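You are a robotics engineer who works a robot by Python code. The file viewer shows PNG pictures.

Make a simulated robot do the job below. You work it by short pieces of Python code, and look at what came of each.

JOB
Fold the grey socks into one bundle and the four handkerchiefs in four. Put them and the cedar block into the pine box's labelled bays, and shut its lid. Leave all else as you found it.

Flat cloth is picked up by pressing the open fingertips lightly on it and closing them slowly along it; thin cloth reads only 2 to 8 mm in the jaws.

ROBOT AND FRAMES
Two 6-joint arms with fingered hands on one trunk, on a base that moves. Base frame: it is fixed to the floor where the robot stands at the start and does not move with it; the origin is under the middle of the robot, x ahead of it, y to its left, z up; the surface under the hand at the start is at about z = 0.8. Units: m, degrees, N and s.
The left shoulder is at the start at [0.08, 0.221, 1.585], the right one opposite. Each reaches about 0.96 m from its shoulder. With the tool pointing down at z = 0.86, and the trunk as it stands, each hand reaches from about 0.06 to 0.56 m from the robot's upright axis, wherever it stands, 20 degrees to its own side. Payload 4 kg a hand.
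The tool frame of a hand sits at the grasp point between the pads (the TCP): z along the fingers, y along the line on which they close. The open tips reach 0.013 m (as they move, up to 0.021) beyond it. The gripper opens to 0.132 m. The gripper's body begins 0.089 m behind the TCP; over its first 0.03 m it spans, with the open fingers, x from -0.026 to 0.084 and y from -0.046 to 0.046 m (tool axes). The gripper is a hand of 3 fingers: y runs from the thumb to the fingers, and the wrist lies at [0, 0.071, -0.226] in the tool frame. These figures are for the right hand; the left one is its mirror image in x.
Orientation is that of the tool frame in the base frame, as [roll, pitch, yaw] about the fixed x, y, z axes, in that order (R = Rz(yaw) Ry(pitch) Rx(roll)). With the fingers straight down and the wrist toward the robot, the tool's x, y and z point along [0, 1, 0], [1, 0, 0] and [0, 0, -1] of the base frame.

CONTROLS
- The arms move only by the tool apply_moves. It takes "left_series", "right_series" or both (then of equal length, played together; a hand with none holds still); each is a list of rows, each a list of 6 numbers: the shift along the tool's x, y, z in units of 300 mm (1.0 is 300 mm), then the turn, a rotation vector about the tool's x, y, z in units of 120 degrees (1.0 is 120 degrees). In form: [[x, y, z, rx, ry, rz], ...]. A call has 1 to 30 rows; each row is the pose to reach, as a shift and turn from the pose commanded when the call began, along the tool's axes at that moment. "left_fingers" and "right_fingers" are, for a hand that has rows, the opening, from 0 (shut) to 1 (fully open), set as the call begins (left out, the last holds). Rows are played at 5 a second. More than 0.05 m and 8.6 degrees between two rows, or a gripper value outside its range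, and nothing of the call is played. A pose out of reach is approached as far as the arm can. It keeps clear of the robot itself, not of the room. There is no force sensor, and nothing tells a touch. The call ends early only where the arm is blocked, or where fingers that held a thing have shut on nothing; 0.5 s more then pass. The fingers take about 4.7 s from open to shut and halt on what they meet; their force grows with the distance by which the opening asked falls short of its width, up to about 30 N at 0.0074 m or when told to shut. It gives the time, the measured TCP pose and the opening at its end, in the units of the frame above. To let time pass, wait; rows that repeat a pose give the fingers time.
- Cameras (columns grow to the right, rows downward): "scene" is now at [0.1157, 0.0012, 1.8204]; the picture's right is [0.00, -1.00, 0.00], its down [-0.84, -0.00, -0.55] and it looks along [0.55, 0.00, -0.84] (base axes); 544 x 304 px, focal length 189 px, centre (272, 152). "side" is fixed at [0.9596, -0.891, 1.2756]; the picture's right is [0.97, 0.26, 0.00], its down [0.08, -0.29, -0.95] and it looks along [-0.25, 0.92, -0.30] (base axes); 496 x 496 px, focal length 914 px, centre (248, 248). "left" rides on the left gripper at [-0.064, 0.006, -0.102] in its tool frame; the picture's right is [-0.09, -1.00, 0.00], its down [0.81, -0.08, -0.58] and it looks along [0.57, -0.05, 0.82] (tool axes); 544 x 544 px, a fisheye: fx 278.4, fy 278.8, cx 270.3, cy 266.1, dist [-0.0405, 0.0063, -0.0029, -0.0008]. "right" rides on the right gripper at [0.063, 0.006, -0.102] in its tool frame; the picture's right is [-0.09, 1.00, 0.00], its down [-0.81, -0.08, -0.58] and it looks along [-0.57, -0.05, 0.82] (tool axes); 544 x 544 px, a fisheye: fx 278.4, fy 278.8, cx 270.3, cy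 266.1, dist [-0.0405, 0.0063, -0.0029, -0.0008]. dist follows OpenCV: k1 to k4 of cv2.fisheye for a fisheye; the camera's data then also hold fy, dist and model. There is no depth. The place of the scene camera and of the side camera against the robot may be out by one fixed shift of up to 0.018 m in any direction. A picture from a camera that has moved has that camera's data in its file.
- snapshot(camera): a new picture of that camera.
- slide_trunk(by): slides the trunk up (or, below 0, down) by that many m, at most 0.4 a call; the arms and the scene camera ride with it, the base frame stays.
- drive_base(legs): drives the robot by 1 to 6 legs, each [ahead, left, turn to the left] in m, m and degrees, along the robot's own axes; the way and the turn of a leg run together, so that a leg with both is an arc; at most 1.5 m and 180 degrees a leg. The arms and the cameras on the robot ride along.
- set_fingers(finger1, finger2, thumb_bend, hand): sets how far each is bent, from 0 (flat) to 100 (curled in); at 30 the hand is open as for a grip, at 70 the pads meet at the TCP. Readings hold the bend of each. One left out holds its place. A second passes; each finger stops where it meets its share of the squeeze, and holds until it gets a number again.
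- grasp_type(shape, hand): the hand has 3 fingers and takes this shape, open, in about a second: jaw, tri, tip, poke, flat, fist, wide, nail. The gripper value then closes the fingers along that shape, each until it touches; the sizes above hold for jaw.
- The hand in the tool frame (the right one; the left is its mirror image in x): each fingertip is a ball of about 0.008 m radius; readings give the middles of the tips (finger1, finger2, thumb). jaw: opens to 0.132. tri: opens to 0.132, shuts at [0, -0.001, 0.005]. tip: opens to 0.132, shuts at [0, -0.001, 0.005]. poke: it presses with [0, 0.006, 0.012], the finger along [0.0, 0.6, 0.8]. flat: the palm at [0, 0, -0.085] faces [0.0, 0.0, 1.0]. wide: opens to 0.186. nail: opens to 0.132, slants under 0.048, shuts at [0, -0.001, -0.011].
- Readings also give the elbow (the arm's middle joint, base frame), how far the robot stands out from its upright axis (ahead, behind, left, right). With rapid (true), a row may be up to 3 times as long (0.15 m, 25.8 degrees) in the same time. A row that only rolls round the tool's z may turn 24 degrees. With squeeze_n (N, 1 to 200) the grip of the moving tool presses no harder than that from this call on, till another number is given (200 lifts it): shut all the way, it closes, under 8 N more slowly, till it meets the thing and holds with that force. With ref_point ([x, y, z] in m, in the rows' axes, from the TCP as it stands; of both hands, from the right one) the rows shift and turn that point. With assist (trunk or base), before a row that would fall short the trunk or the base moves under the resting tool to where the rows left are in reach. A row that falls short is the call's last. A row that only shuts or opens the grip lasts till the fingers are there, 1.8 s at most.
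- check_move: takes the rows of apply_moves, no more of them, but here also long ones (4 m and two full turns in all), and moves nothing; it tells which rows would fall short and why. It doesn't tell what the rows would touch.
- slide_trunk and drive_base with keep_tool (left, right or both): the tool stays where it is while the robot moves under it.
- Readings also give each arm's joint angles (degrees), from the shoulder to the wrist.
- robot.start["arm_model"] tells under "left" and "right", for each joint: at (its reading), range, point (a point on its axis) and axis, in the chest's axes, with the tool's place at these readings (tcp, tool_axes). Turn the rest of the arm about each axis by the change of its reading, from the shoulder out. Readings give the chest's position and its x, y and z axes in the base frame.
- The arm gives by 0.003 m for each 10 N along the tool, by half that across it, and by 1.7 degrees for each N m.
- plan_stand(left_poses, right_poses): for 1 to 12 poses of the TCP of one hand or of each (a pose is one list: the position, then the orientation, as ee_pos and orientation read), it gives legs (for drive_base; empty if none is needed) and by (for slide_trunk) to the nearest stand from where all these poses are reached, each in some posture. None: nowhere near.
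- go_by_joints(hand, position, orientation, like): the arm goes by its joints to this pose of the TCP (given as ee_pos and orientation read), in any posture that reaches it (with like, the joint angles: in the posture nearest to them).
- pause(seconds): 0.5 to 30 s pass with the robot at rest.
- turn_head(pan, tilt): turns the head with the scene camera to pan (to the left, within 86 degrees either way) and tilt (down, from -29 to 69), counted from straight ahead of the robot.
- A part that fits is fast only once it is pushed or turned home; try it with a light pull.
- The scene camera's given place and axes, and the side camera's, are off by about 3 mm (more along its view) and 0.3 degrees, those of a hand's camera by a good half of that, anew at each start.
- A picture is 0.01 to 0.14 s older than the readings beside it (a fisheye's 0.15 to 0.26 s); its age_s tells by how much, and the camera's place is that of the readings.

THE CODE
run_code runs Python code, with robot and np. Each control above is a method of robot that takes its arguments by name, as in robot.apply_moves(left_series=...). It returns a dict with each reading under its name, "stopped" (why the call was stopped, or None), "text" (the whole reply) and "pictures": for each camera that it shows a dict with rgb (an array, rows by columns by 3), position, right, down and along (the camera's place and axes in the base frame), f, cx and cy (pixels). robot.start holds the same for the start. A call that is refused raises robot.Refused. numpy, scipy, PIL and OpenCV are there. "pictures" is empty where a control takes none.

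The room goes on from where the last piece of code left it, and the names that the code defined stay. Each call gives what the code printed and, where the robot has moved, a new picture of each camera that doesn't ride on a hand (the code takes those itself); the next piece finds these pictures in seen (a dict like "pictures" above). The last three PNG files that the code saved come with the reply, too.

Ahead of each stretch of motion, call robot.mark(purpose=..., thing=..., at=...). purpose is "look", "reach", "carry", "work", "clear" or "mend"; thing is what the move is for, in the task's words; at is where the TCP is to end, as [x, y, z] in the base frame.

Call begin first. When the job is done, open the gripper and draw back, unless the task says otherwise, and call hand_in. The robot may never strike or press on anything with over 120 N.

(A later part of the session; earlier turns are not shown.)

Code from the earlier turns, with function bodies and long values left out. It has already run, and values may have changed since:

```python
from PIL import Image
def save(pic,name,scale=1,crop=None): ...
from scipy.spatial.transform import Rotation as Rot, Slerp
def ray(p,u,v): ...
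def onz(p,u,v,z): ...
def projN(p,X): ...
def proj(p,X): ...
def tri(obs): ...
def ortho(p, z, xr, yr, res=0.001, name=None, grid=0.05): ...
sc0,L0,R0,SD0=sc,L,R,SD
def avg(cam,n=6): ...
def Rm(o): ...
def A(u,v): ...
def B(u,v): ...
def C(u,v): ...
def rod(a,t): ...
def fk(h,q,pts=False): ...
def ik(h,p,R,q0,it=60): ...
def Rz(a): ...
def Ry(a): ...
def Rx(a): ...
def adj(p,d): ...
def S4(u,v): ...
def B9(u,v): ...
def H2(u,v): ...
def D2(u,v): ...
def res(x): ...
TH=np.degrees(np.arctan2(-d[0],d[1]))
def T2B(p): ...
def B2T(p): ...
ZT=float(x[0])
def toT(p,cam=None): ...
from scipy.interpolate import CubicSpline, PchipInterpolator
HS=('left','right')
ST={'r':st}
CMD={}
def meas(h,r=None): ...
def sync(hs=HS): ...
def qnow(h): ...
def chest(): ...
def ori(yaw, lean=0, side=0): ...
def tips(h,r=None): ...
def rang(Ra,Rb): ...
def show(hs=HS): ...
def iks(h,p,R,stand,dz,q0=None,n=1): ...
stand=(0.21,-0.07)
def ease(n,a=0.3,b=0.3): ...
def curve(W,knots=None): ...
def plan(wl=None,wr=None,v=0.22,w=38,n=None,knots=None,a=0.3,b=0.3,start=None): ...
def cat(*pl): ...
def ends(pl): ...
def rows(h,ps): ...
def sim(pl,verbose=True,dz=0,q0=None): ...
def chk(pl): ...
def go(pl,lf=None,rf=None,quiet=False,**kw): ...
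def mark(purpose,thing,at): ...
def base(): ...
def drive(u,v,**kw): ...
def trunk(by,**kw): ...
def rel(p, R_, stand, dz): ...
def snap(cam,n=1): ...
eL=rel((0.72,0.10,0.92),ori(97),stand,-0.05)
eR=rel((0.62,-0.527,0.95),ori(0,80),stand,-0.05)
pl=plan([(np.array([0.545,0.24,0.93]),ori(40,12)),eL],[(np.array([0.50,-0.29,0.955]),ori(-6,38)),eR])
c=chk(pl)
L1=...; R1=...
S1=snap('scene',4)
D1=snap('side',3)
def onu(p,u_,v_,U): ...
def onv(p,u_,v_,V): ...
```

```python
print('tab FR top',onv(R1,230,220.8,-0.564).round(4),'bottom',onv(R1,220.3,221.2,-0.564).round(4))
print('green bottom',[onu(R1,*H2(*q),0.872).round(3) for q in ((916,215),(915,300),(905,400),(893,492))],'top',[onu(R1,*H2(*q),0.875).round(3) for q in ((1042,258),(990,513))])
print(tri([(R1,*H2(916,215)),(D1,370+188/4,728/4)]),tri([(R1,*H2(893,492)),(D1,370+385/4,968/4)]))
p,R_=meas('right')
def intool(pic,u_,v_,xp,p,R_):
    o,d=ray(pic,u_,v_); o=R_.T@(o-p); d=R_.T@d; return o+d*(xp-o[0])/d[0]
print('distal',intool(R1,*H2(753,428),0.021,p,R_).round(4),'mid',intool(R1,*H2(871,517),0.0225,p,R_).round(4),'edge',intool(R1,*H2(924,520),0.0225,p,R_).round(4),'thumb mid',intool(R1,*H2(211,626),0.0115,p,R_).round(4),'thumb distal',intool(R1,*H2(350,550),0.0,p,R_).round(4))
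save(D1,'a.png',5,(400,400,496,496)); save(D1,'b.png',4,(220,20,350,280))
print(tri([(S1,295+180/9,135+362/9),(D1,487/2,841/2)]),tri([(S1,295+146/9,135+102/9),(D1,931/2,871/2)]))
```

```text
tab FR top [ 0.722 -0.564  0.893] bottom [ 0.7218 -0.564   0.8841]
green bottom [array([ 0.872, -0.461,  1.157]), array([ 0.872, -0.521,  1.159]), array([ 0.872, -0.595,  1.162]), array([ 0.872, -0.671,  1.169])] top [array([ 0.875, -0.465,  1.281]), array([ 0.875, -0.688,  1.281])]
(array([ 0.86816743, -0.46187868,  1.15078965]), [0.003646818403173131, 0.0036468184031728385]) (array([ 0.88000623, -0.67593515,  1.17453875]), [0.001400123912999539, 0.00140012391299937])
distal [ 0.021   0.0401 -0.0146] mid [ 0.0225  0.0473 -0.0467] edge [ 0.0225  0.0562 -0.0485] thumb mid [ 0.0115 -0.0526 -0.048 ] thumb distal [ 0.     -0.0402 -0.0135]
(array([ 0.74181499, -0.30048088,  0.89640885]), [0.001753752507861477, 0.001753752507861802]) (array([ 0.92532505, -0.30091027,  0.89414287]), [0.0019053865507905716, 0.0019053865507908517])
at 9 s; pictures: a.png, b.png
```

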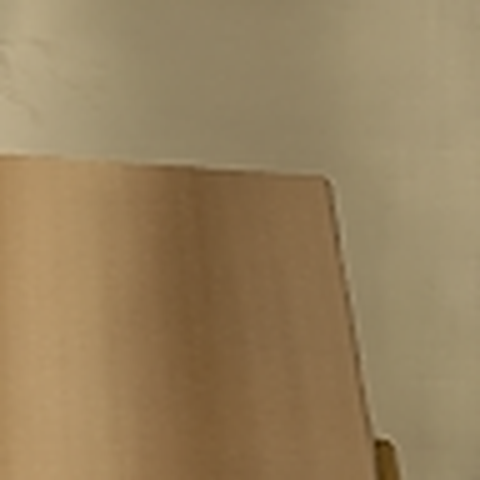

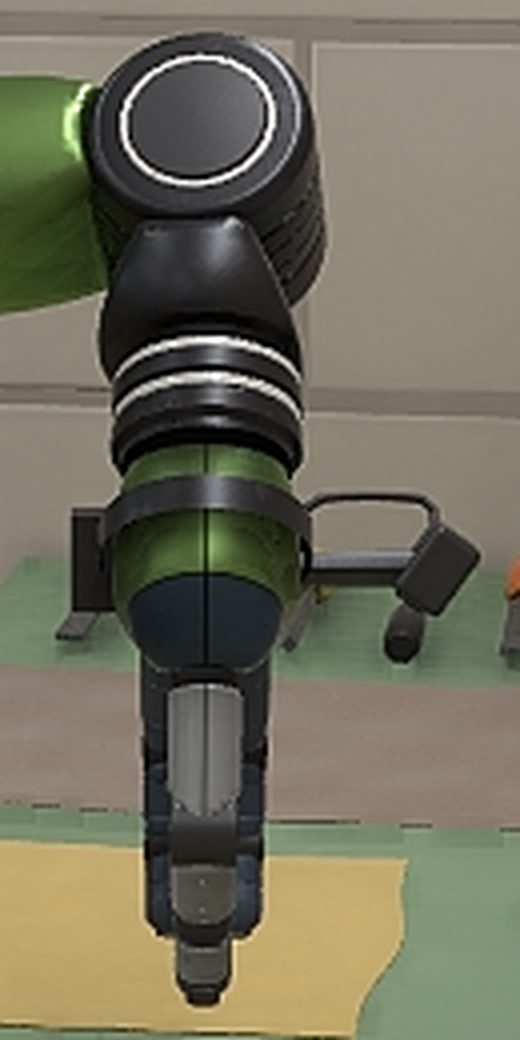

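```python
HG=np.array([0.929,-0.53,0.885])
def lidpt(a,r,off):
    a=np.radians(a); return HG+r*np.array([-np.cos(a),0,np.sin(a)])+off*np.array([-np.sin(a),0,-np.cos(a)])
def bythumb(X,R_,t=(0,-0.029,0.004)): return (np.array(X)-R_@np.array(t),R_)
W=[bythumb((0.685,-0.53,0.872),ori(0,88)),bythumb((0.729,-0.53,0.869),ori(0,90))]
p1=plan(wr=W,v=0.14)
W2=[bythumb(lidpt(a,r,0.009),ori(0,l)) for a,r,l in ((2,0.200,90),(7,0.198,90),(15,0.19,91),(25,0.186,93))]
p2=plan(wr=W2,v=0.08,start=ends(p1))
sim(cat(p1,p2))
mark('reach','pine box lid',p1['right'][-1][0]); go(p1)
R2=snap('right',2); save(R2,'a.png',2)
print('thumb',tips('right')[2])
if not ST['r']['stopped']:
    mark('work','pine box lid',p2['right'][-1][0]); go(p2)
    R3=snap('right',2); save(R3,'b.png',2)
```

```text
sim right n 14 margin 45 (0, array([ 62., -14.,  90.,  42., -61., -78.])) max joint step 8 err 0.0001 end [ 46.  -4.  81.  51. -47. -72.]
t 10.5 stopped None base [ 0.2084 -0.0692] -0.02 chest z 1.5356
right p [ 0.7253 -0.5308  0.897 ] err mm [ 0.3 -0.8 -1. ] deg 0.33 w 0.0407 bend [58.0, 58.0, 58.0] q [ 49.2  -0.7  63.4  59.4 -42.4 -88. ]
   tips [[0.7307, -0.5188, 0.9252], [0.7306, -0.5426, 0.9252], [0.7291, -0.5312, 0.8681]] tool [[0.012, 0.0282, 0.0054], [-0.0118, 0.0283, 0.0052], [-0.0006, -0.0289, 0.0039]]
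thumb [ 0.72905068 -0.5312443   0.86808464]
t 12.6 stopped None base [ 0.2084 -0.0692] -0.02 chest z 1.5356
right p [ 0.7515 -0.5303  0.9832] err mm [ 0.4 -0.3 -1. ] deg 0.22 w 0.0399 bend [58.0, 58.0, 58.0] q [ 46.1  -4.3  81.   51.3 -47.3 -72.4]
   tips [[0.7555, -0.5183, 1.0116], [0.7553, -0.5421, 1.0117], [0.7568, -0.531, 0.9545]] tool [[0.012, 0.0282, 0.0054], [-0.0118, 0.0283, 0.0052], [-0.0006, -0.0289, 0.0039]]
at 13 s; pictures: scene, side, a.png, b.png
```

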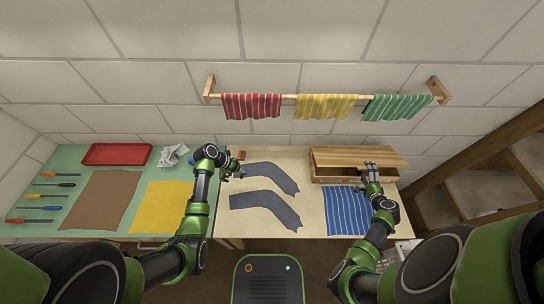

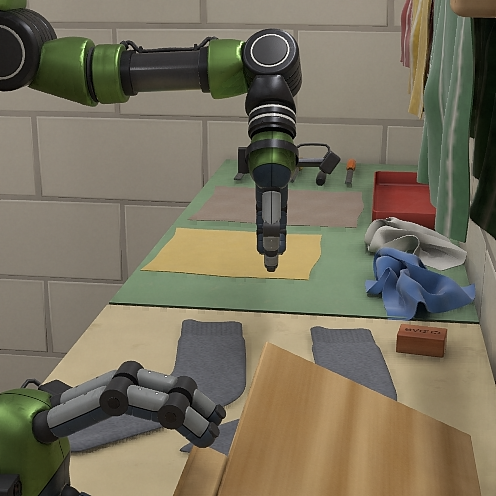

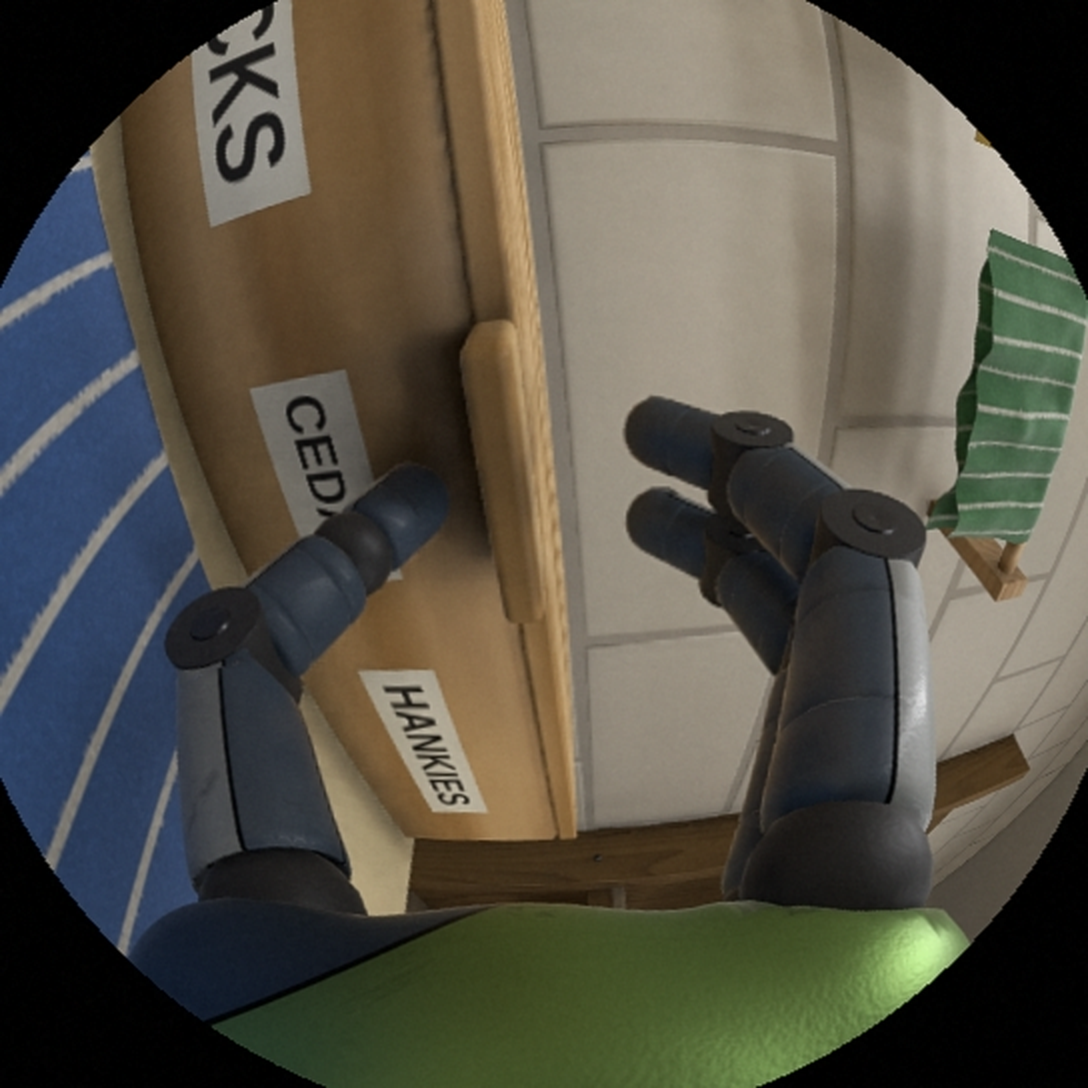

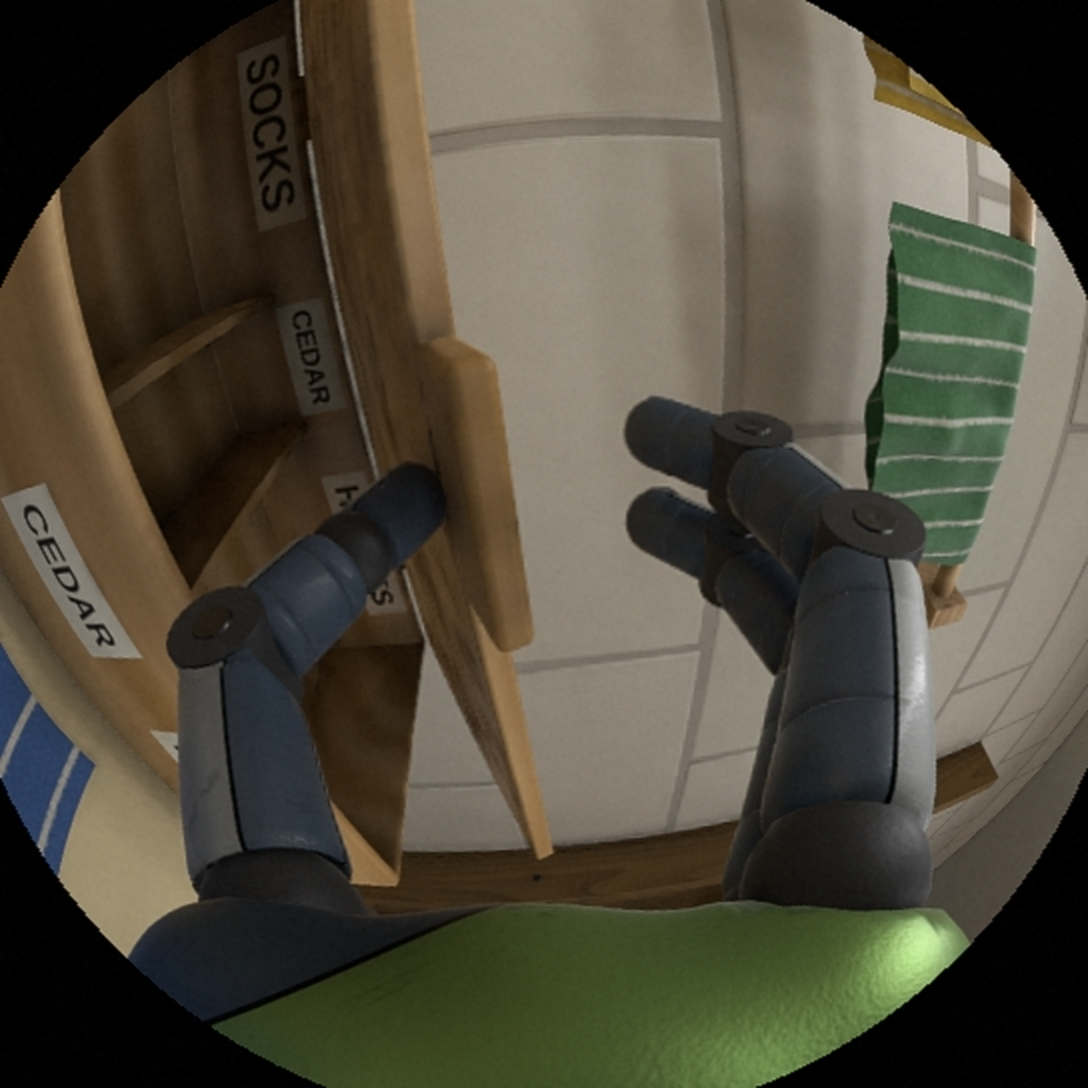

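```python
W2=[bythumb(lidpt(a,r,0.009),ori(0,l)) for a,r,l in ((40,0.185,96),(55,0.184,100),(70,0.182,104),(85,0.175,108),(96,0.168,108))]
p2=plan(wr=W2,v=0.11,b=0.4)
for p,R_ in p2['right'][-8:]: print((p+R_@[0,0.057,-0.047]).round(3),(p+R_@[0,0.049,-0.0146]).round(3),(p+R_@[0,0.05,-0.12]).round(3))
sim(p2)
mark('work','pine box lid',p2['right'][-1][0]); go(p2)
R4=snap('right',2); save(R4,'b.png',2)
```

```text
[ 0.767 -0.53   1.116] [ 0.8   -0.53   1.115] [ 0.696 -0.53   1.095]
[ 0.784 -0.53   1.123] [ 0.817 -0.53   1.123] [ 0.715 -0.53   1.099]
[ 0.802 -0.53   1.125] [ 0.836 -0.53   1.126] [ 0.734 -0.53   1.098]
[ 0.821 -0.53   1.125] [ 0.854 -0.53   1.127] [ 0.754 -0.53   1.096]
[ 0.838 -0.53   1.124] [ 0.871 -0.53   1.127] [ 0.771 -0.53   1.095]
[ 0.851 -0.53   1.122] [ 0.885 -0.53   1.124] [ 0.784 -0.53   1.093]
[ 0.86 -0.53  1.12] [ 0.893 -0.53   1.122] [ 0.792 -0.53   1.091]
[ 0.863 -0.53   1.119] [ 0.896 -0.53   1.121] [ 0.795 -0.53   1.09 ]
sim right n 14 margin 60 (13, array([ 31.,  16.,  62.,  67., -31., -77.])) max joint step 5 err 0.0001 end [ 31.  16.  62.  67. -31. -77.]
t 15.8 stopped None base [ 0.2084 -0.0692] -0.02 chest z 1.5356
right p [ 0.9258 -0.5313  1.0786] err mm [ 0.9 -1.3 -0.8] deg 0.16 w 0.0405 bend [58.0, 58.0, 58.0] q [ 31.3  15.8  62.4  67.2 -31.5 -76.5]
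   tips [[0.9222, -0.5194, 1.1071], [0.9219, -0.5432, 1.1071], [0.9384, -0.5319, 1.0523]] tool [[0.012, 0.0282, 0.0054], [-0.0118, 0.0283, 0.0052], [-0.0006, -0.0289, 0.0039]]
at 16 s; pictures: scene, side, b.png
```

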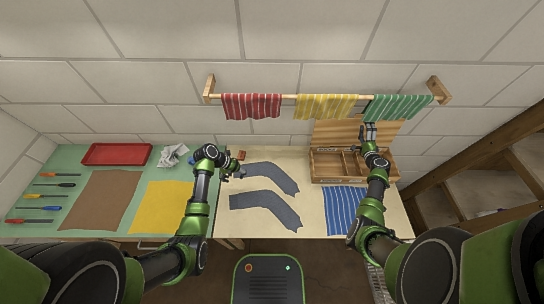

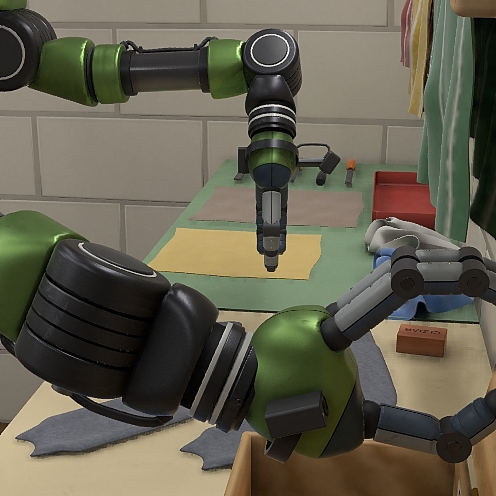

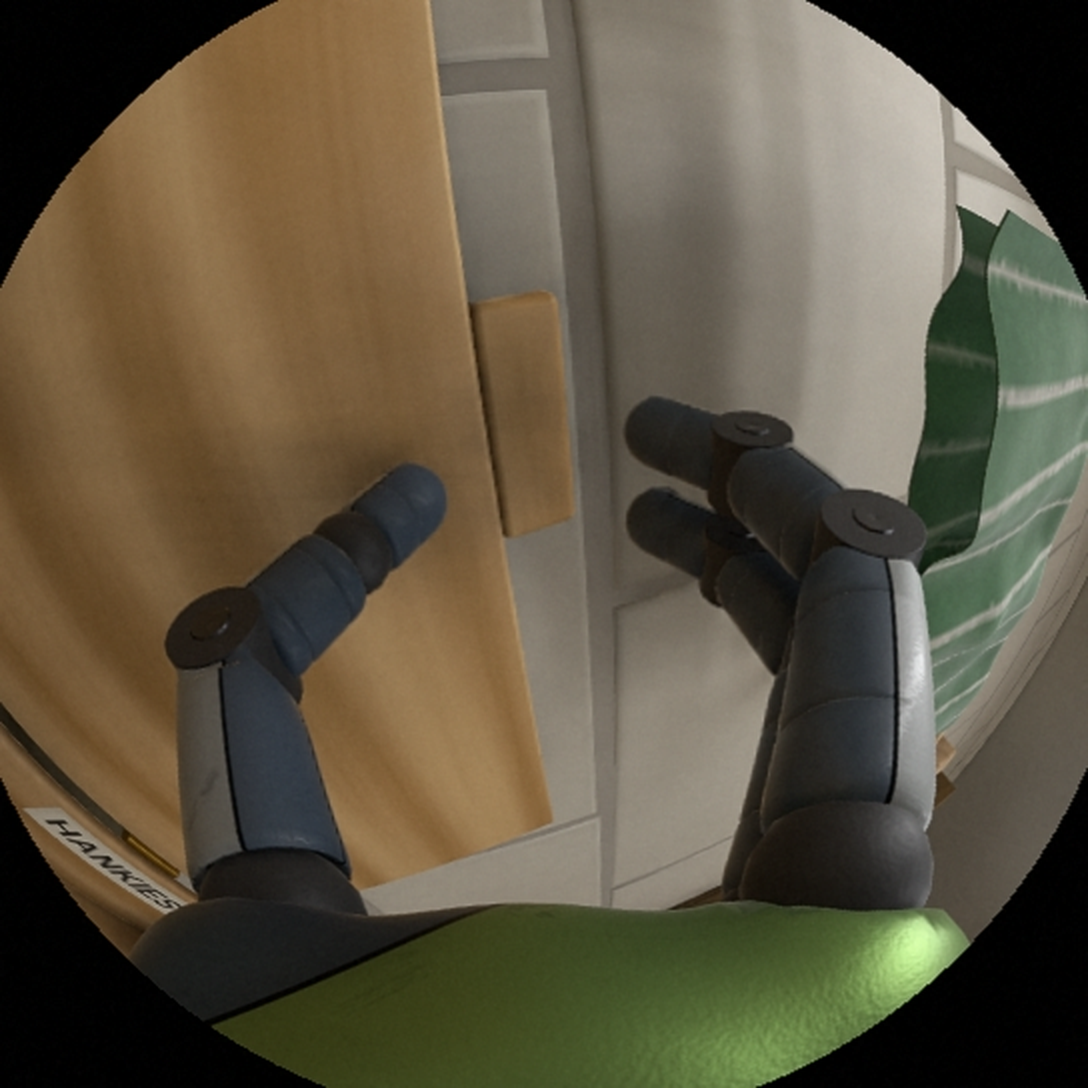

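```python
for nm,q,V in (('tab TL',(552,292),-0.496),('tab TR',(573,517),-0.564),('lid TR',(552,822),-0.75)):
    X=onv(R4,*H2(*q),V); d=X-HG; print(nm,X.round(4),'r %.3f ang %.1f'%(np.hypot(d[0],d[2]),np.degrees(np.arctan2(d[2],-d[0]))))
WR=[(np.array([0.80,-0.50,1.06]),ori(-8,92)),(np.array([0.70,-0.33,0.99]),ori(-60,40)),(np.array([0.712,-0.185,0.875]),ori(-133))]
WL=[(np.array([0.74,0.098,0.915]),ori(98)),(np.array([0.79,0.094,0.895]),ori(99)),(np.array([0.815,0.09,0.87]),ori(100))]
pl=plan(WL,WR,w=41)
Q=sim(pl); c=chk(pl)
for (p,R_) in pl['right'][::3]: print(p.round(3),(p+R_@[0,0.071,-0.226]).round(3),(p+R_@[0.075,0,-0.1]).round(3))
```

```text
tab TL [ 0.9713 -0.496   1.0993] r 0.218 ang 101.2
tab TR [ 0.9632 -0.564   1.0973] r 0.215 ang 99.2
lid TR [ 0.9574 -0.75    1.0728] r 0.190 ang 98.6
sim left n 28 margin 26 (0, array([  2.,   6.,  87.,  40., -89.,  95.])) max joint step 2 err 0.0001 end [  1.  25.  52.  41. -74.  88.]
sim right n 28 margin 20 (14, array([ 18., -11., 111.,  38., -95.,  36.])) max joint step 11 err 0.0001 end [ -8.   0.  86.  29. -57. 131.]
check: every row is in reach
left fingertips at the last pose, as now bent (base frame): [[0.802, 0.219, 0.865], [0.779, 0.212, 0.865], [0.809, 0.152, 0.866]]
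right fingertips at the last pose, as now bent (base frame): [[0.722, -0.13, 0.87], [0.703, -0.116, 0.87], [0.746, -0.077, 0.871]]
[ 0.92  -0.529  1.079] [ 0.683 -0.529  1.079] [ 0.824 -0.454  1.049]
[ 0.849 -0.516  1.07 ] [ 0.614 -0.52   1.101] [ 0.75  -0.441  1.058]
[ 0.777 -0.482  1.051] [ 0.557 -0.489  1.138] [ 0.683 -0.405  1.078]
[ 0.731 -0.425  1.029] [ 0.542 -0.439  1.171] [ 0.66  -0.351  1.101]
[ 0.705 -0.363  1.006] [ 0.558 -0.402  1.188] [ 0.668 -0.308  1.112]
[ 0.7   -0.31   0.978] [ 0.588 -0.366  1.18 ] [ 0.699 -0.278  1.099]
[ 0.701 -0.264  0.947] [ 0.607 -0.309  1.16 ] [ 0.73  -0.253  1.068]
[ 0.704 -0.223  0.913] [ 0.633 -0.267  1.135] [ 0.752 -0.241  1.027]
[ 0.709 -0.195  0.886] [ 0.655 -0.244  1.111] [ 0.764 -0.237  0.99 ]
[ 0.712 -0.185  0.875] [ 0.664 -0.237  1.101] [ 0.767 -0.236  0.975]
at 16 s; pictures: scene, side
```

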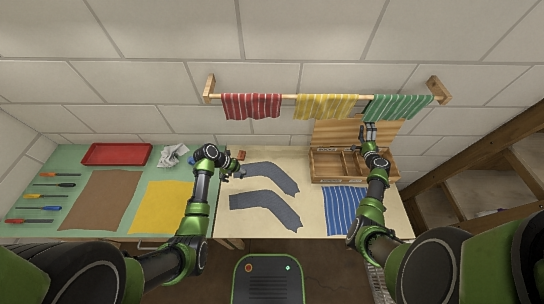

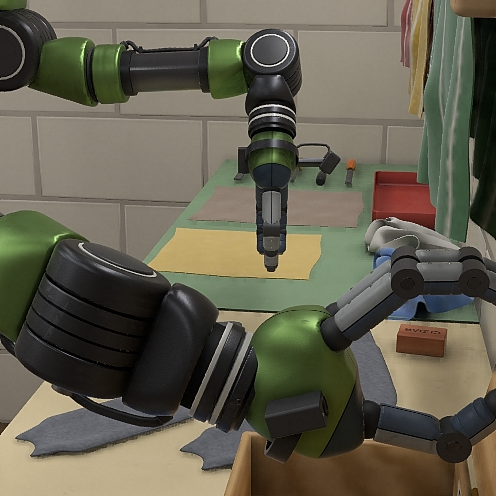

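```python
mark('reach','grey socks',(0.712,-0.185,0.875))
go(pl,lf=0.05,rf=0.05)
R5=snap('right',3); L5=snap('left',3); S5=snap('scene',3); D5=snap('side',3)
save(R5,'a.png',2); save(L5,'b.png',2); save(S5,'c.png',9,(295,110,415,200))
```

```text
t 21.8 stopped None base [ 0.2084 -0.0692] -0.02 chest z 1.5356
left p [0.8157 0.0907 0.8694] err mm [ 0.7  0.7 -0.6] deg 0.32 w 0.0496 bend [55.0, 55.0, 55.0] q [  0.8  24.   53.4  41.  -74.5  88.6]
   tips [[0.8218, 0.1248, 0.8646], [0.7994, 0.1203, 0.8648], [0.8212, 0.0572, 0.8653]] tool [[-0.0118, 0.0325, 0.0049], [0.0111, 0.0319, 0.0047], [0.0003, -0.034, 0.004]]
right p [ 0.7125 -0.1852  0.8747] err mm [ 0.5 -0.2 -0.3] deg 0.10 w 0.05 bend [55.0, 55.0, 55.0] q [-7.900e+00 -1.000e-01  8.650e+01  2.900e+01 -5.690e+01  1.313e+02]
   tips [[0.6986, -0.2175, 0.8697], [0.6804, -0.2007, 0.8694], [0.7357, -0.1609, 0.8705]] tool [[0.0119, 0.0331, 0.005], [-0.0129, 0.0332, 0.0053], [0.0004, -0.0336, 0.0042]]
at 22 s; pictures: scene, side, a.png, b.png, c.png
```

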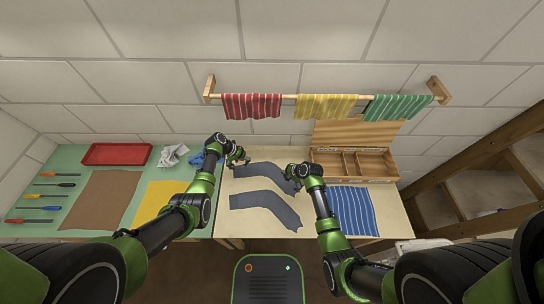

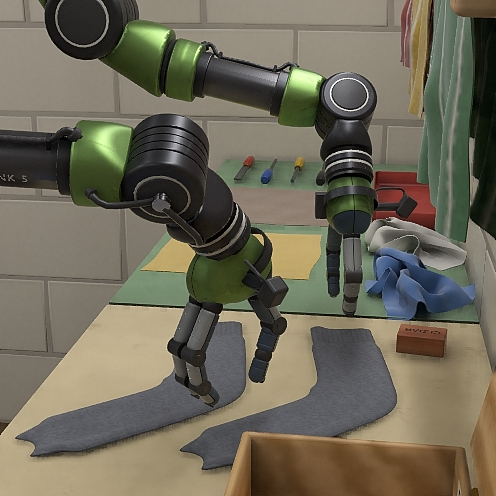

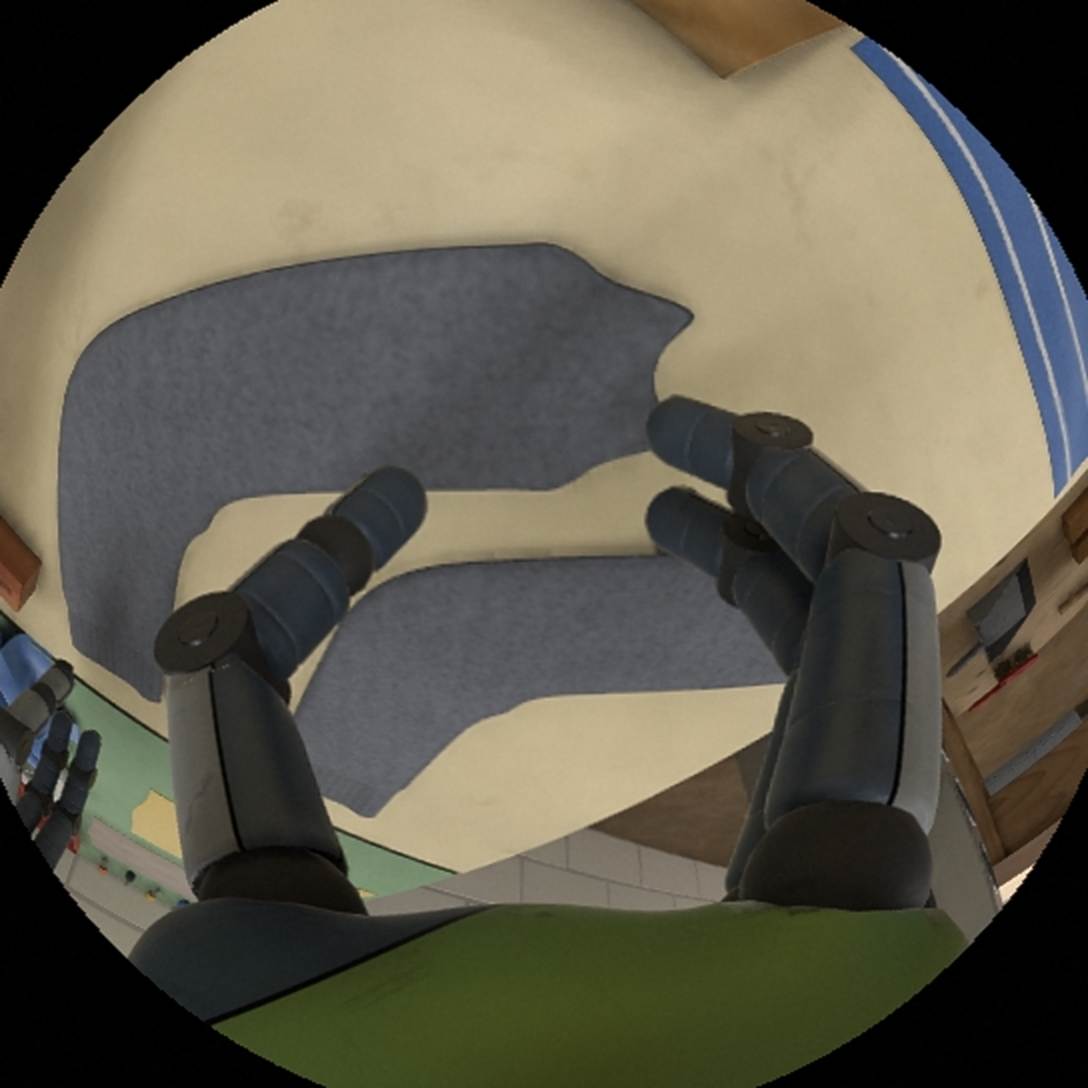

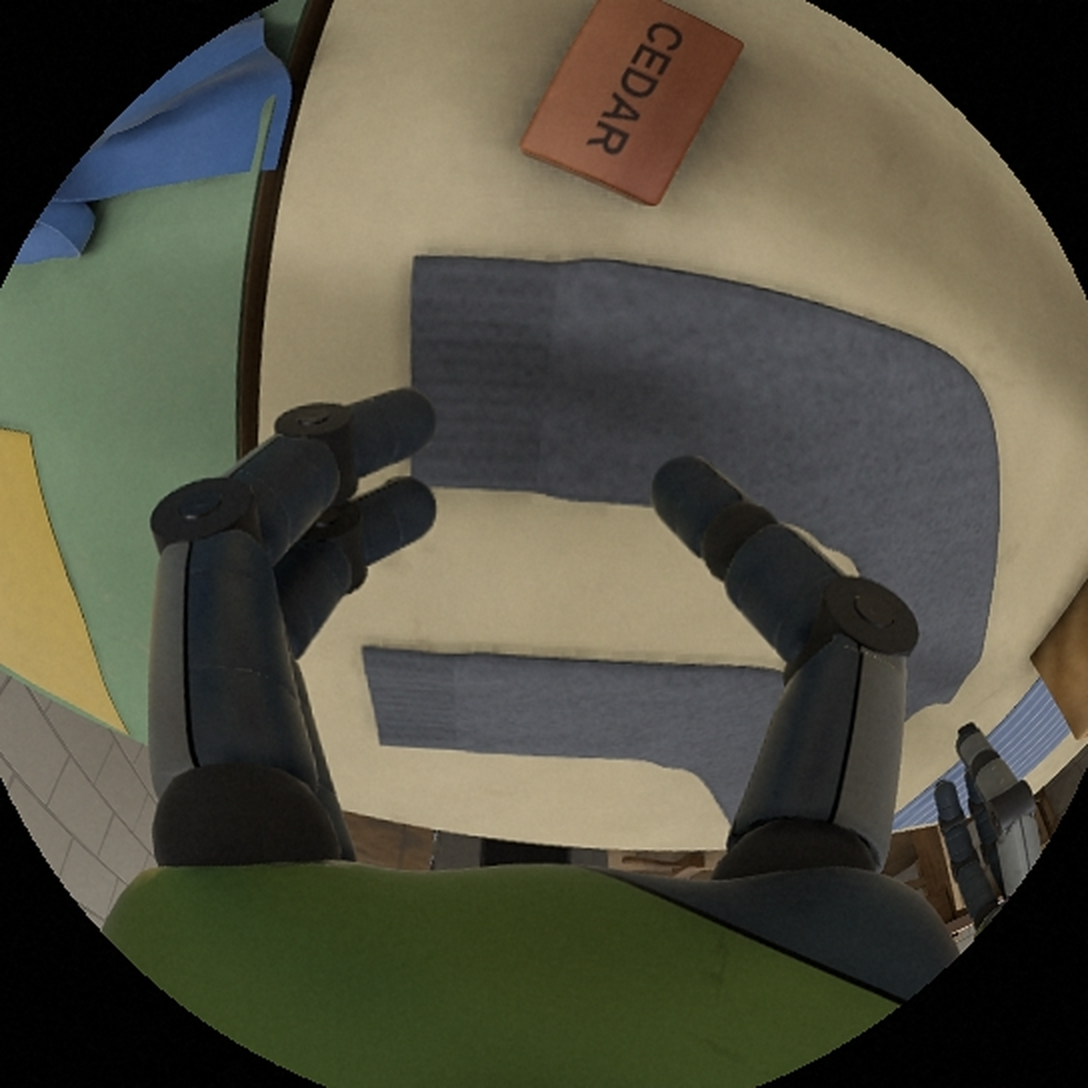

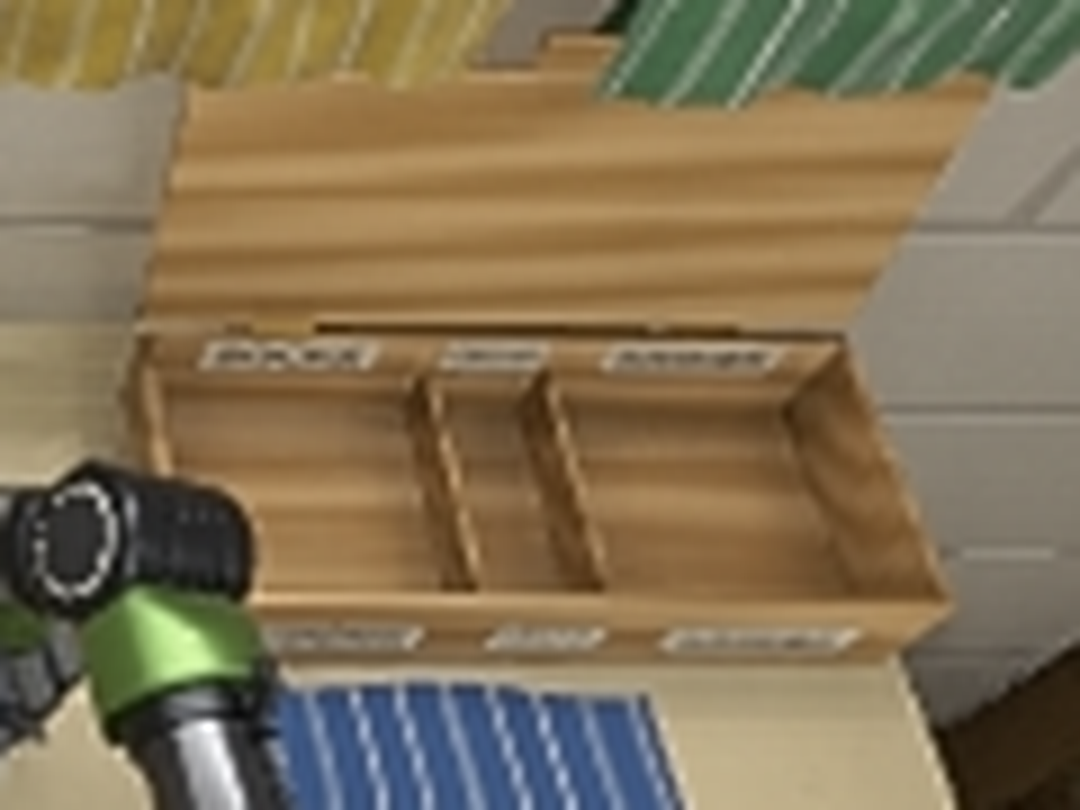

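```python
R0T=toT(R0); L0T=toT(L0)
print('c2b',tri([(L1,*H2(507,32)),(L5,*H2(414,256))]))
print('c1a',tri([(L1,*H2(440,568)),(L5,*H2(380,744))]))
print('c1b',tri([(L0T,*H2(207,48)),(L5,*H2(363,646))]))
print('toe2b',tri([(R0T,*H2(875,373)),(R5,*H2(694,317))]))
print('boxFL bottom',tri([(R0T,*H2(931,473)),(R5,*H2(724,78))]),tri([(L5,*H2(1031,657)),(R5,*H2(724,78))]))
print('c2b L5-R5',tri([(L5,*H2(414,256)),(R5,*H2(74,646))]))
print('c2b L5-D',tri([(L5,*H2(414,256)),(D1,*D2(740,657))]))
def B2(u,v): return (295+u/9,110+v/9)
for nm,q,z in (('div1 back',(422,378),0.86),('div1 front',(476,590),0.86),('div2 back',(546,378),0.86),('div2 front',(604,590),0.86),('floor BR',(787,412),0.812),('floor BL',(168,395),0.812),('div1 floor back',(403,400),0.812),('div2 floor back',(520,403),0.812),('rim FR',(953,602),0.885),('rim BR',(848,337),0.885)):
    print(nm,onz(S5,*B2(*q),z).round(3))
print('div1 top back',tri([(S5,*B2(422,378)),(R3,*H2(268,298))]),'div2',tri([(S5,*B2(546,378)),(R3,*H2(304,425))]))
print('div1 floor back',onu(R3,*H2(202,310),0.917).round(3),'div2',onu(R3,*H2(238,437),0.917).round(3))
print('rim inner L',onz(D5,252,441,0.885).round(3),onz(D5,243,432,0.885).round(3),onz(D5,462,450,0.885).round(3))
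a_=ortho(L5,0.804,(0.55,0.95),(-0.1,0.2),0.0005); b_=ortho(R5,0.804,(0.55,0.95),(-0.35,-0.0),0.0005)
Image.fromarray(np.hstack([a_,b_])).save('a.png')
```

```text
c2b (array([0.84907419, 0.14062349, 0.79777355]), [2.0112923740418114e-05, 2.0112923740469523e-05])
c1a (array([0.59684227, 0.12628129, 0.80431391]), [0.0003417496386383158, 0.0003417496386382667])
c1b (array([0.67259217, 0.1384337 , 0.79858209]), [0.0015730575394251947, 0.0015730575394251596])
toe2b (array([ 0.69321486, -0.23721932,  0.80341808]), [7.096854821066916e-05, 7.096854821071313e-05])
boxFL bottom (array([ 0.74364519, -0.3046178 ,  0.80109246]), [0.00023779476806840978, 0.00023779476806831502]) (array([ 0.74472906, -0.30588109,  0.79850458]), [0.001254802398591729, 0.0012548023985916232])
c2b L5-R5 (array([0.84944096, 0.13967432, 0.80377912]), [0.0006250422440773325, 0.0006250422440773738])
c2b L5-D (array([0.8466556 , 0.1395077 , 0.80528012]), [0.0035851435422574393, 0.0035851435422576453])
div1 back [ 0.91 -0.48  0.86]
div1 front [ 0.762 -0.483  0.86 ]
div2 back [ 0.911 -0.559  0.86 ]
div2 front [ 0.763 -0.558  0.86 ]
floor BR [ 0.917 -0.738  0.812]
floor BL [ 0.926 -0.331  0.812]
div1 floor back [ 0.924 -0.486  0.812]
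div2 floor back [ 0.922 -0.563  0.812]
rim FR [ 0.745 -0.742  0.885]
rim BR [ 0.927 -0.743  0.885]
div1 top back (array([ 0.91736222, -0.48914846,  0.85225072]), [0.005014100007620318, 0.00501410000762025]) div2 (array([ 0.91148004, -0.56251652,  0.85934044]), [0.002707420173475666, 0.0027074201734758126])
div1 floor back [ 0.917 -0.489  0.814] div2 [ 0.917 -0.567  0.813]
rim inner L [ 0.75  -0.316  0.885] [ 0.74  -0.302  0.885] [ 0.924 -0.307  0.885]
at 22 s; pictures: a.png
```

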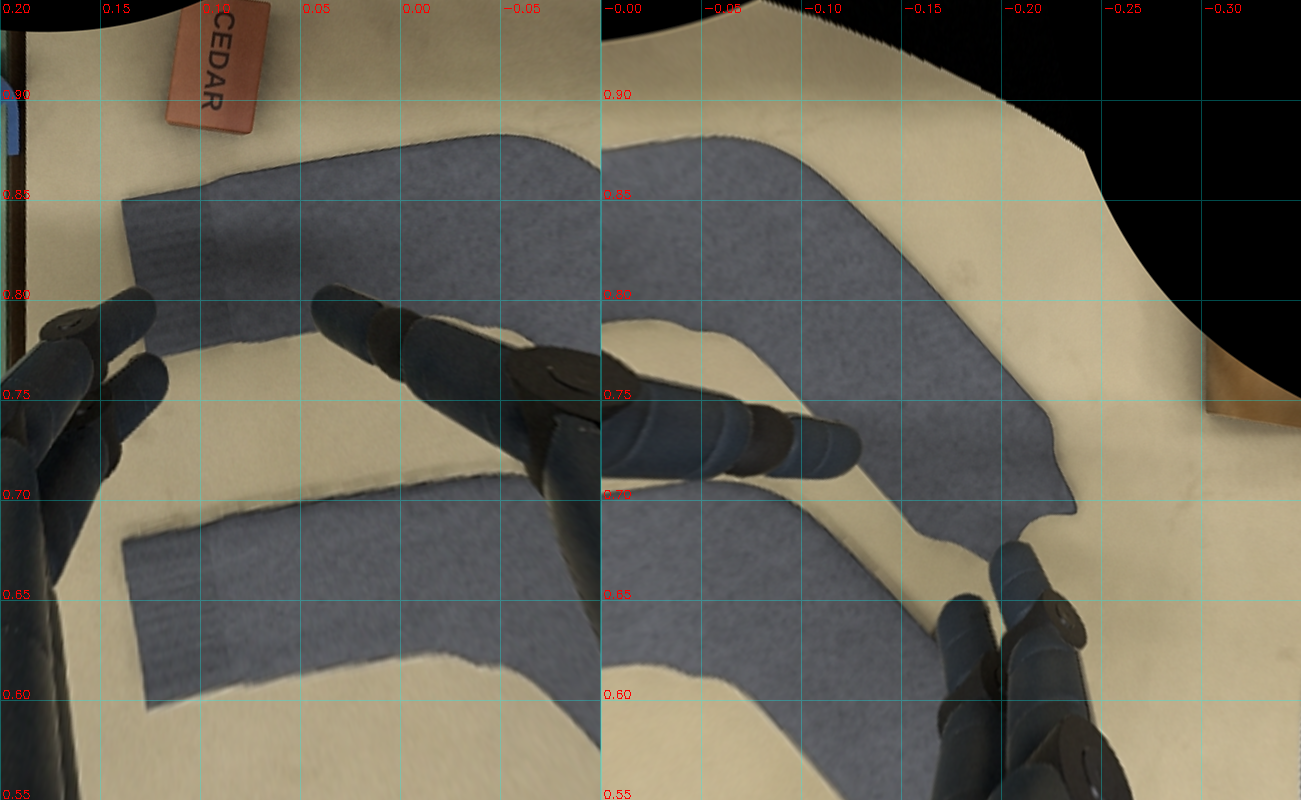

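```python
ZT=0.801
pl=plan([(np.array([0.8165,0.088,0.84]),ori(99.3)),(np.array([0.8165,0.088,0.8150]),ori(99.3))],[(np.array([0.7165,-0.1795,0.84]),ori(-135)),(np.array([0.7165,-0.1795,0.8150]),ori(-135))],v=0.07,b=0.6)
mark('reach','grey socks',(0.7165,-0.1795,0.815))
go(pl)
def two(name='a.png',crop=(150,130,400,380),s=3):
    a=snap('left'); b=snap('right')
    im=np.hstack([a['rgb'][crop[1]:crop[3],crop[0]:crop[2]],b['rgb'][crop[1]:crop[3],crop[0]:crop[2]]])
    im=(255*(im/255.)**0.75).astype(np.uint8)
    Image.fromarray(im).resize((int(im.shape[1]*s),int(im.shape[0]*s)),Image.LANCZOS).save(name); return a,b
two();
```

```text
t 23.6 stopped None base [ 0.2084 -0.0692] -0.02 chest z 1.5358
left p [0.8183 0.0885 0.8159] err mm [1.8 0.5 0.9] deg 0.22 w 0.0498 bend [55.0, 55.0, 55.0] q [  0.5  33.1  27.9  45.4 -62.7  76.4]
   tips [[0.8247, 0.1225, 0.8111], [0.8022, 0.1182, 0.8113], [0.8235, 0.0549, 0.8118]] tool [[-0.0118, 0.0325, 0.0049], [0.0111, 0.0319, 0.0047], [0.0003, -0.034, 0.004]]
right p [ 0.7167 -0.1794  0.8159] err mm [0.2 0.1 0.9] deg 0.13 w 0.05 bend [55.0, 55.0, 55.0] q [ -8.9   3.2  72.5  31.8 -46.  127.6]
   tips [[0.7018, -0.2113, 0.8108], [0.6841, -0.1938, 0.8105], [0.7407, -0.1559, 0.8118]] tool [[0.0119, 0.0331, 0.005], [-0.0129, 0.0332, 0.0053], [0.0004, -0.0336, 0.0042]]
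at 24 s; pictures: scene, side, a.png
```

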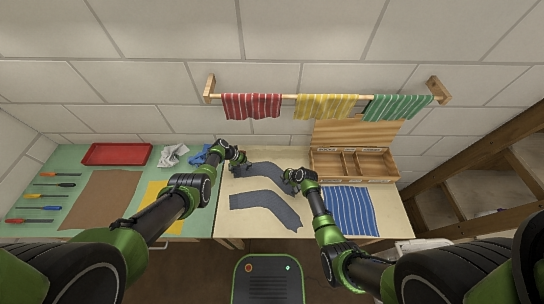

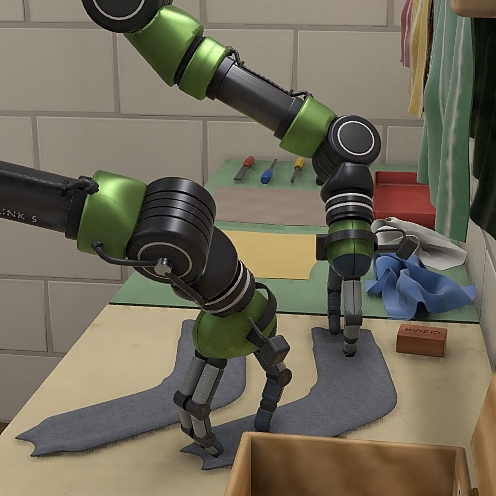

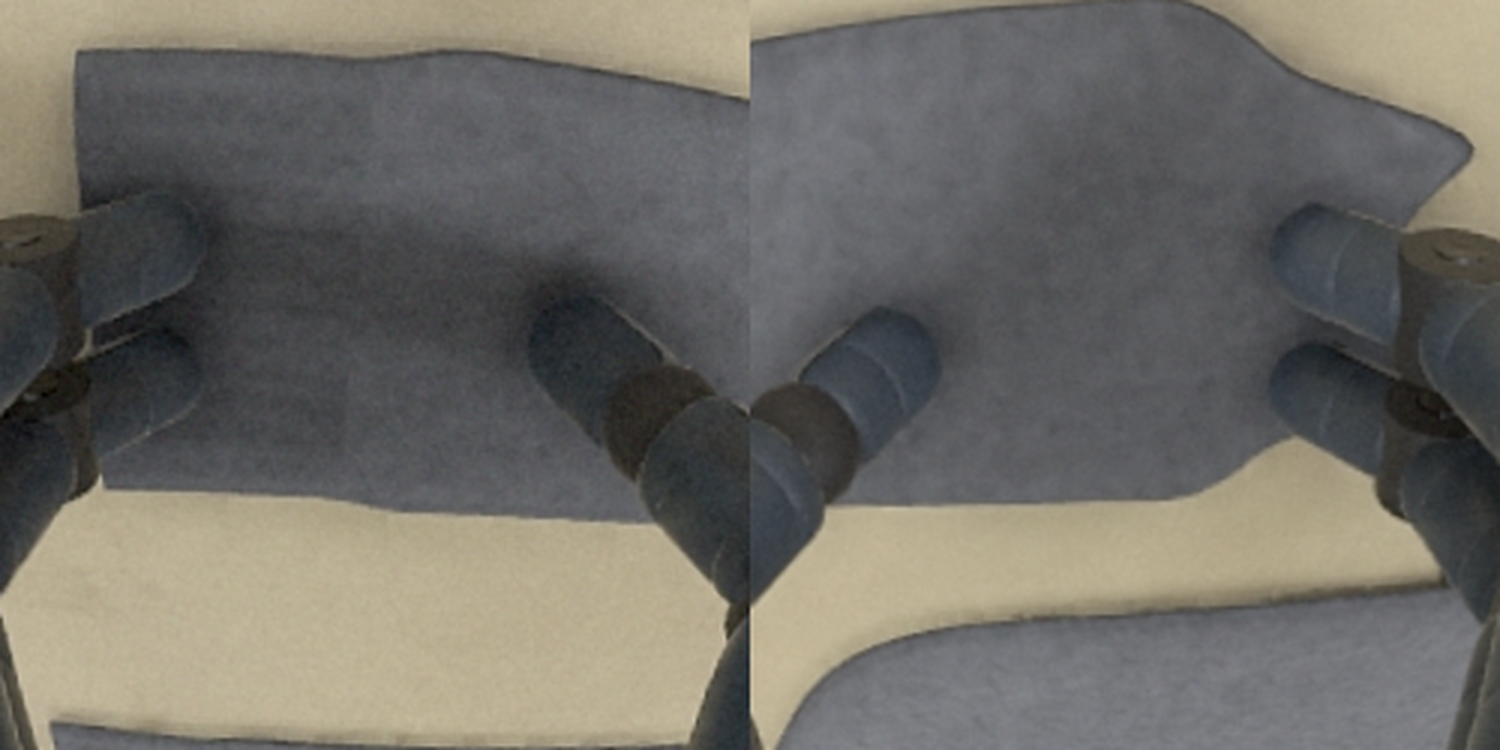

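```python
def sh(h,d,R_=None): return (CMD[h][0]+np.array(d,float),CMD[h][1] if R_ is None else R_)
mark('work','grey socks',sh('right',[0,0,-0.0025])[0])
go(plan([sh('left',[0,0,-0.0025])],[sh('right',[0,0,-0.0025])],n=2))
two();
```

```text
t 24.6 stopped None base [ 0.2083 -0.0692] -0.02 chest z 1.5358
left p [0.8185 0.0881 0.8156] err mm [2.  0.1 3.1] deg 0.33 w 0.05 bend [55.0, 55.0, 55.0] q [  0.5  34.2  25.6  45.8 -61.8  75.6]
   tips [[0.825, 0.1226, 0.8108], [0.8025, 0.1185, 0.811], [0.8238, 0.0545, 0.8114]] tool [[-0.012, 0.033, 0.005], [0.0109, 0.0326, 0.0048], [0.0003, -0.034, 0.004]]
right p [ 0.7173 -0.179   0.8158] err mm [0.8 0.5 3.3] deg 0.24 w 0.049 bend [55.0, 55.0, 56.0] q [ -8.9   3.4  72.1  32.  -45.8 127.4]
   tips [[0.7023, -0.2108, 0.8107], [0.6847, -0.1934, 0.8104], [0.7418, -0.1553, 0.8119]] tool [[0.0119, 0.0331, 0.005], [-0.0129, 0.0332, 0.0053], [0.0006, -0.0341, 0.004]]
at 25 s; pictures: scene, side, a.png
```

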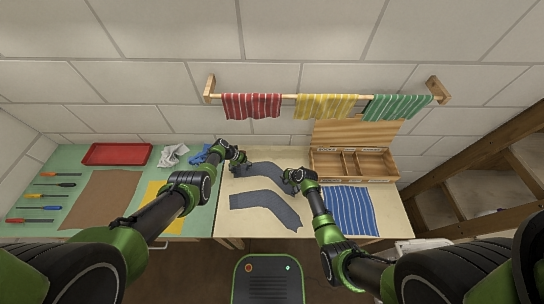

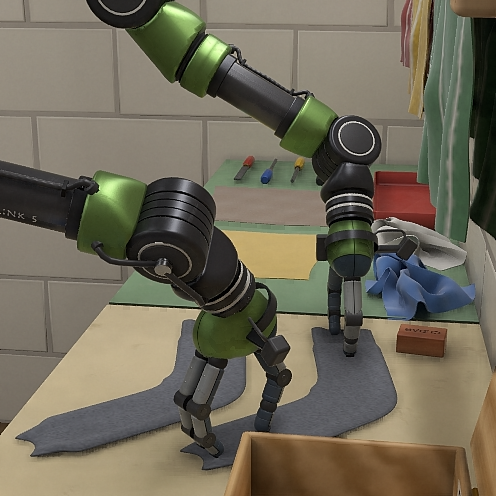

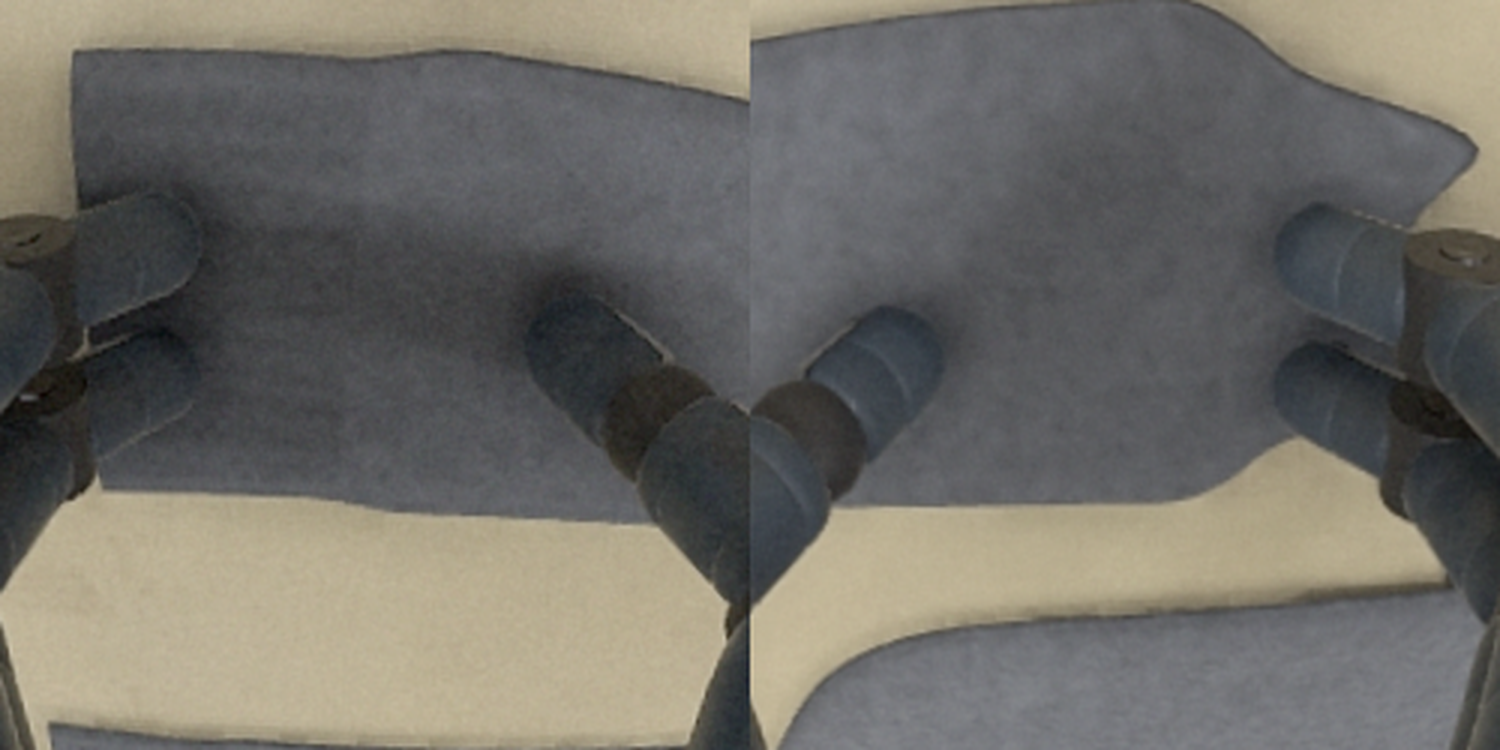

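```python
def closing(hs,w0,shift=0.0,z=None,extra=2):
    n=int(np.ceil(w0/0.0281*5)); pl={}
    for h in hs:
        p,R_=CMD[h]; ps=[]
        for i in range(1,n+extra+1):
            q=p+R_[:,1]*shift*min(i/n,1)
            if z is not None: q=q.copy(); q[2]=z
            ps.append((q,R_))
        pl[h]=ps
    return pl
pl=closing(HS,0.05,-0.022,0.8143)
mark('work','grey socks',pl['right'][-1][0])
go(pl,lf=0,rf=0)
two();
```

```text
t 27.8 stopped None base [ 0.2084 -0.0692] -0.02 chest z 1.5356
left p [0.8224 0.0664 0.8158] err mm [2.4 0.1 1.5] deg 0.10 w 0.0 bend [71.0, 71.0, 71.0] q [ -1.9  35.3  23.7  46.7 -59.8  76.4]
   tips [[0.8334, 0.0741, 0.8106], [0.8094, 0.0692, 0.8107], [0.8236, 0.0586, 0.8115]] tool [[-0.0121, 0.0058, 0.0052], [0.0124, 0.0049, 0.0051], [0.0001, -0.0079, 0.0043]]
right p [ 0.7334 -0.1637  0.8162] err mm [1.3 0.3 1.9] deg 0.21 w 0.0 bend [71.0, 71.0, 70.0] q [-10.8   6.2  68.9  31.2 -44.5 129.1]
   tips [[0.7384, -0.1762, 0.8106], [0.7209, -0.1602, 0.8121], [0.7388, -0.1579, 0.8122]] tool [[0.0124, 0.0053, 0.0056], [-0.0113, 0.0063, 0.0041], [-0.0003, -0.0079, 0.004]]
at 28 s; pictures: scene, side, a.png
```

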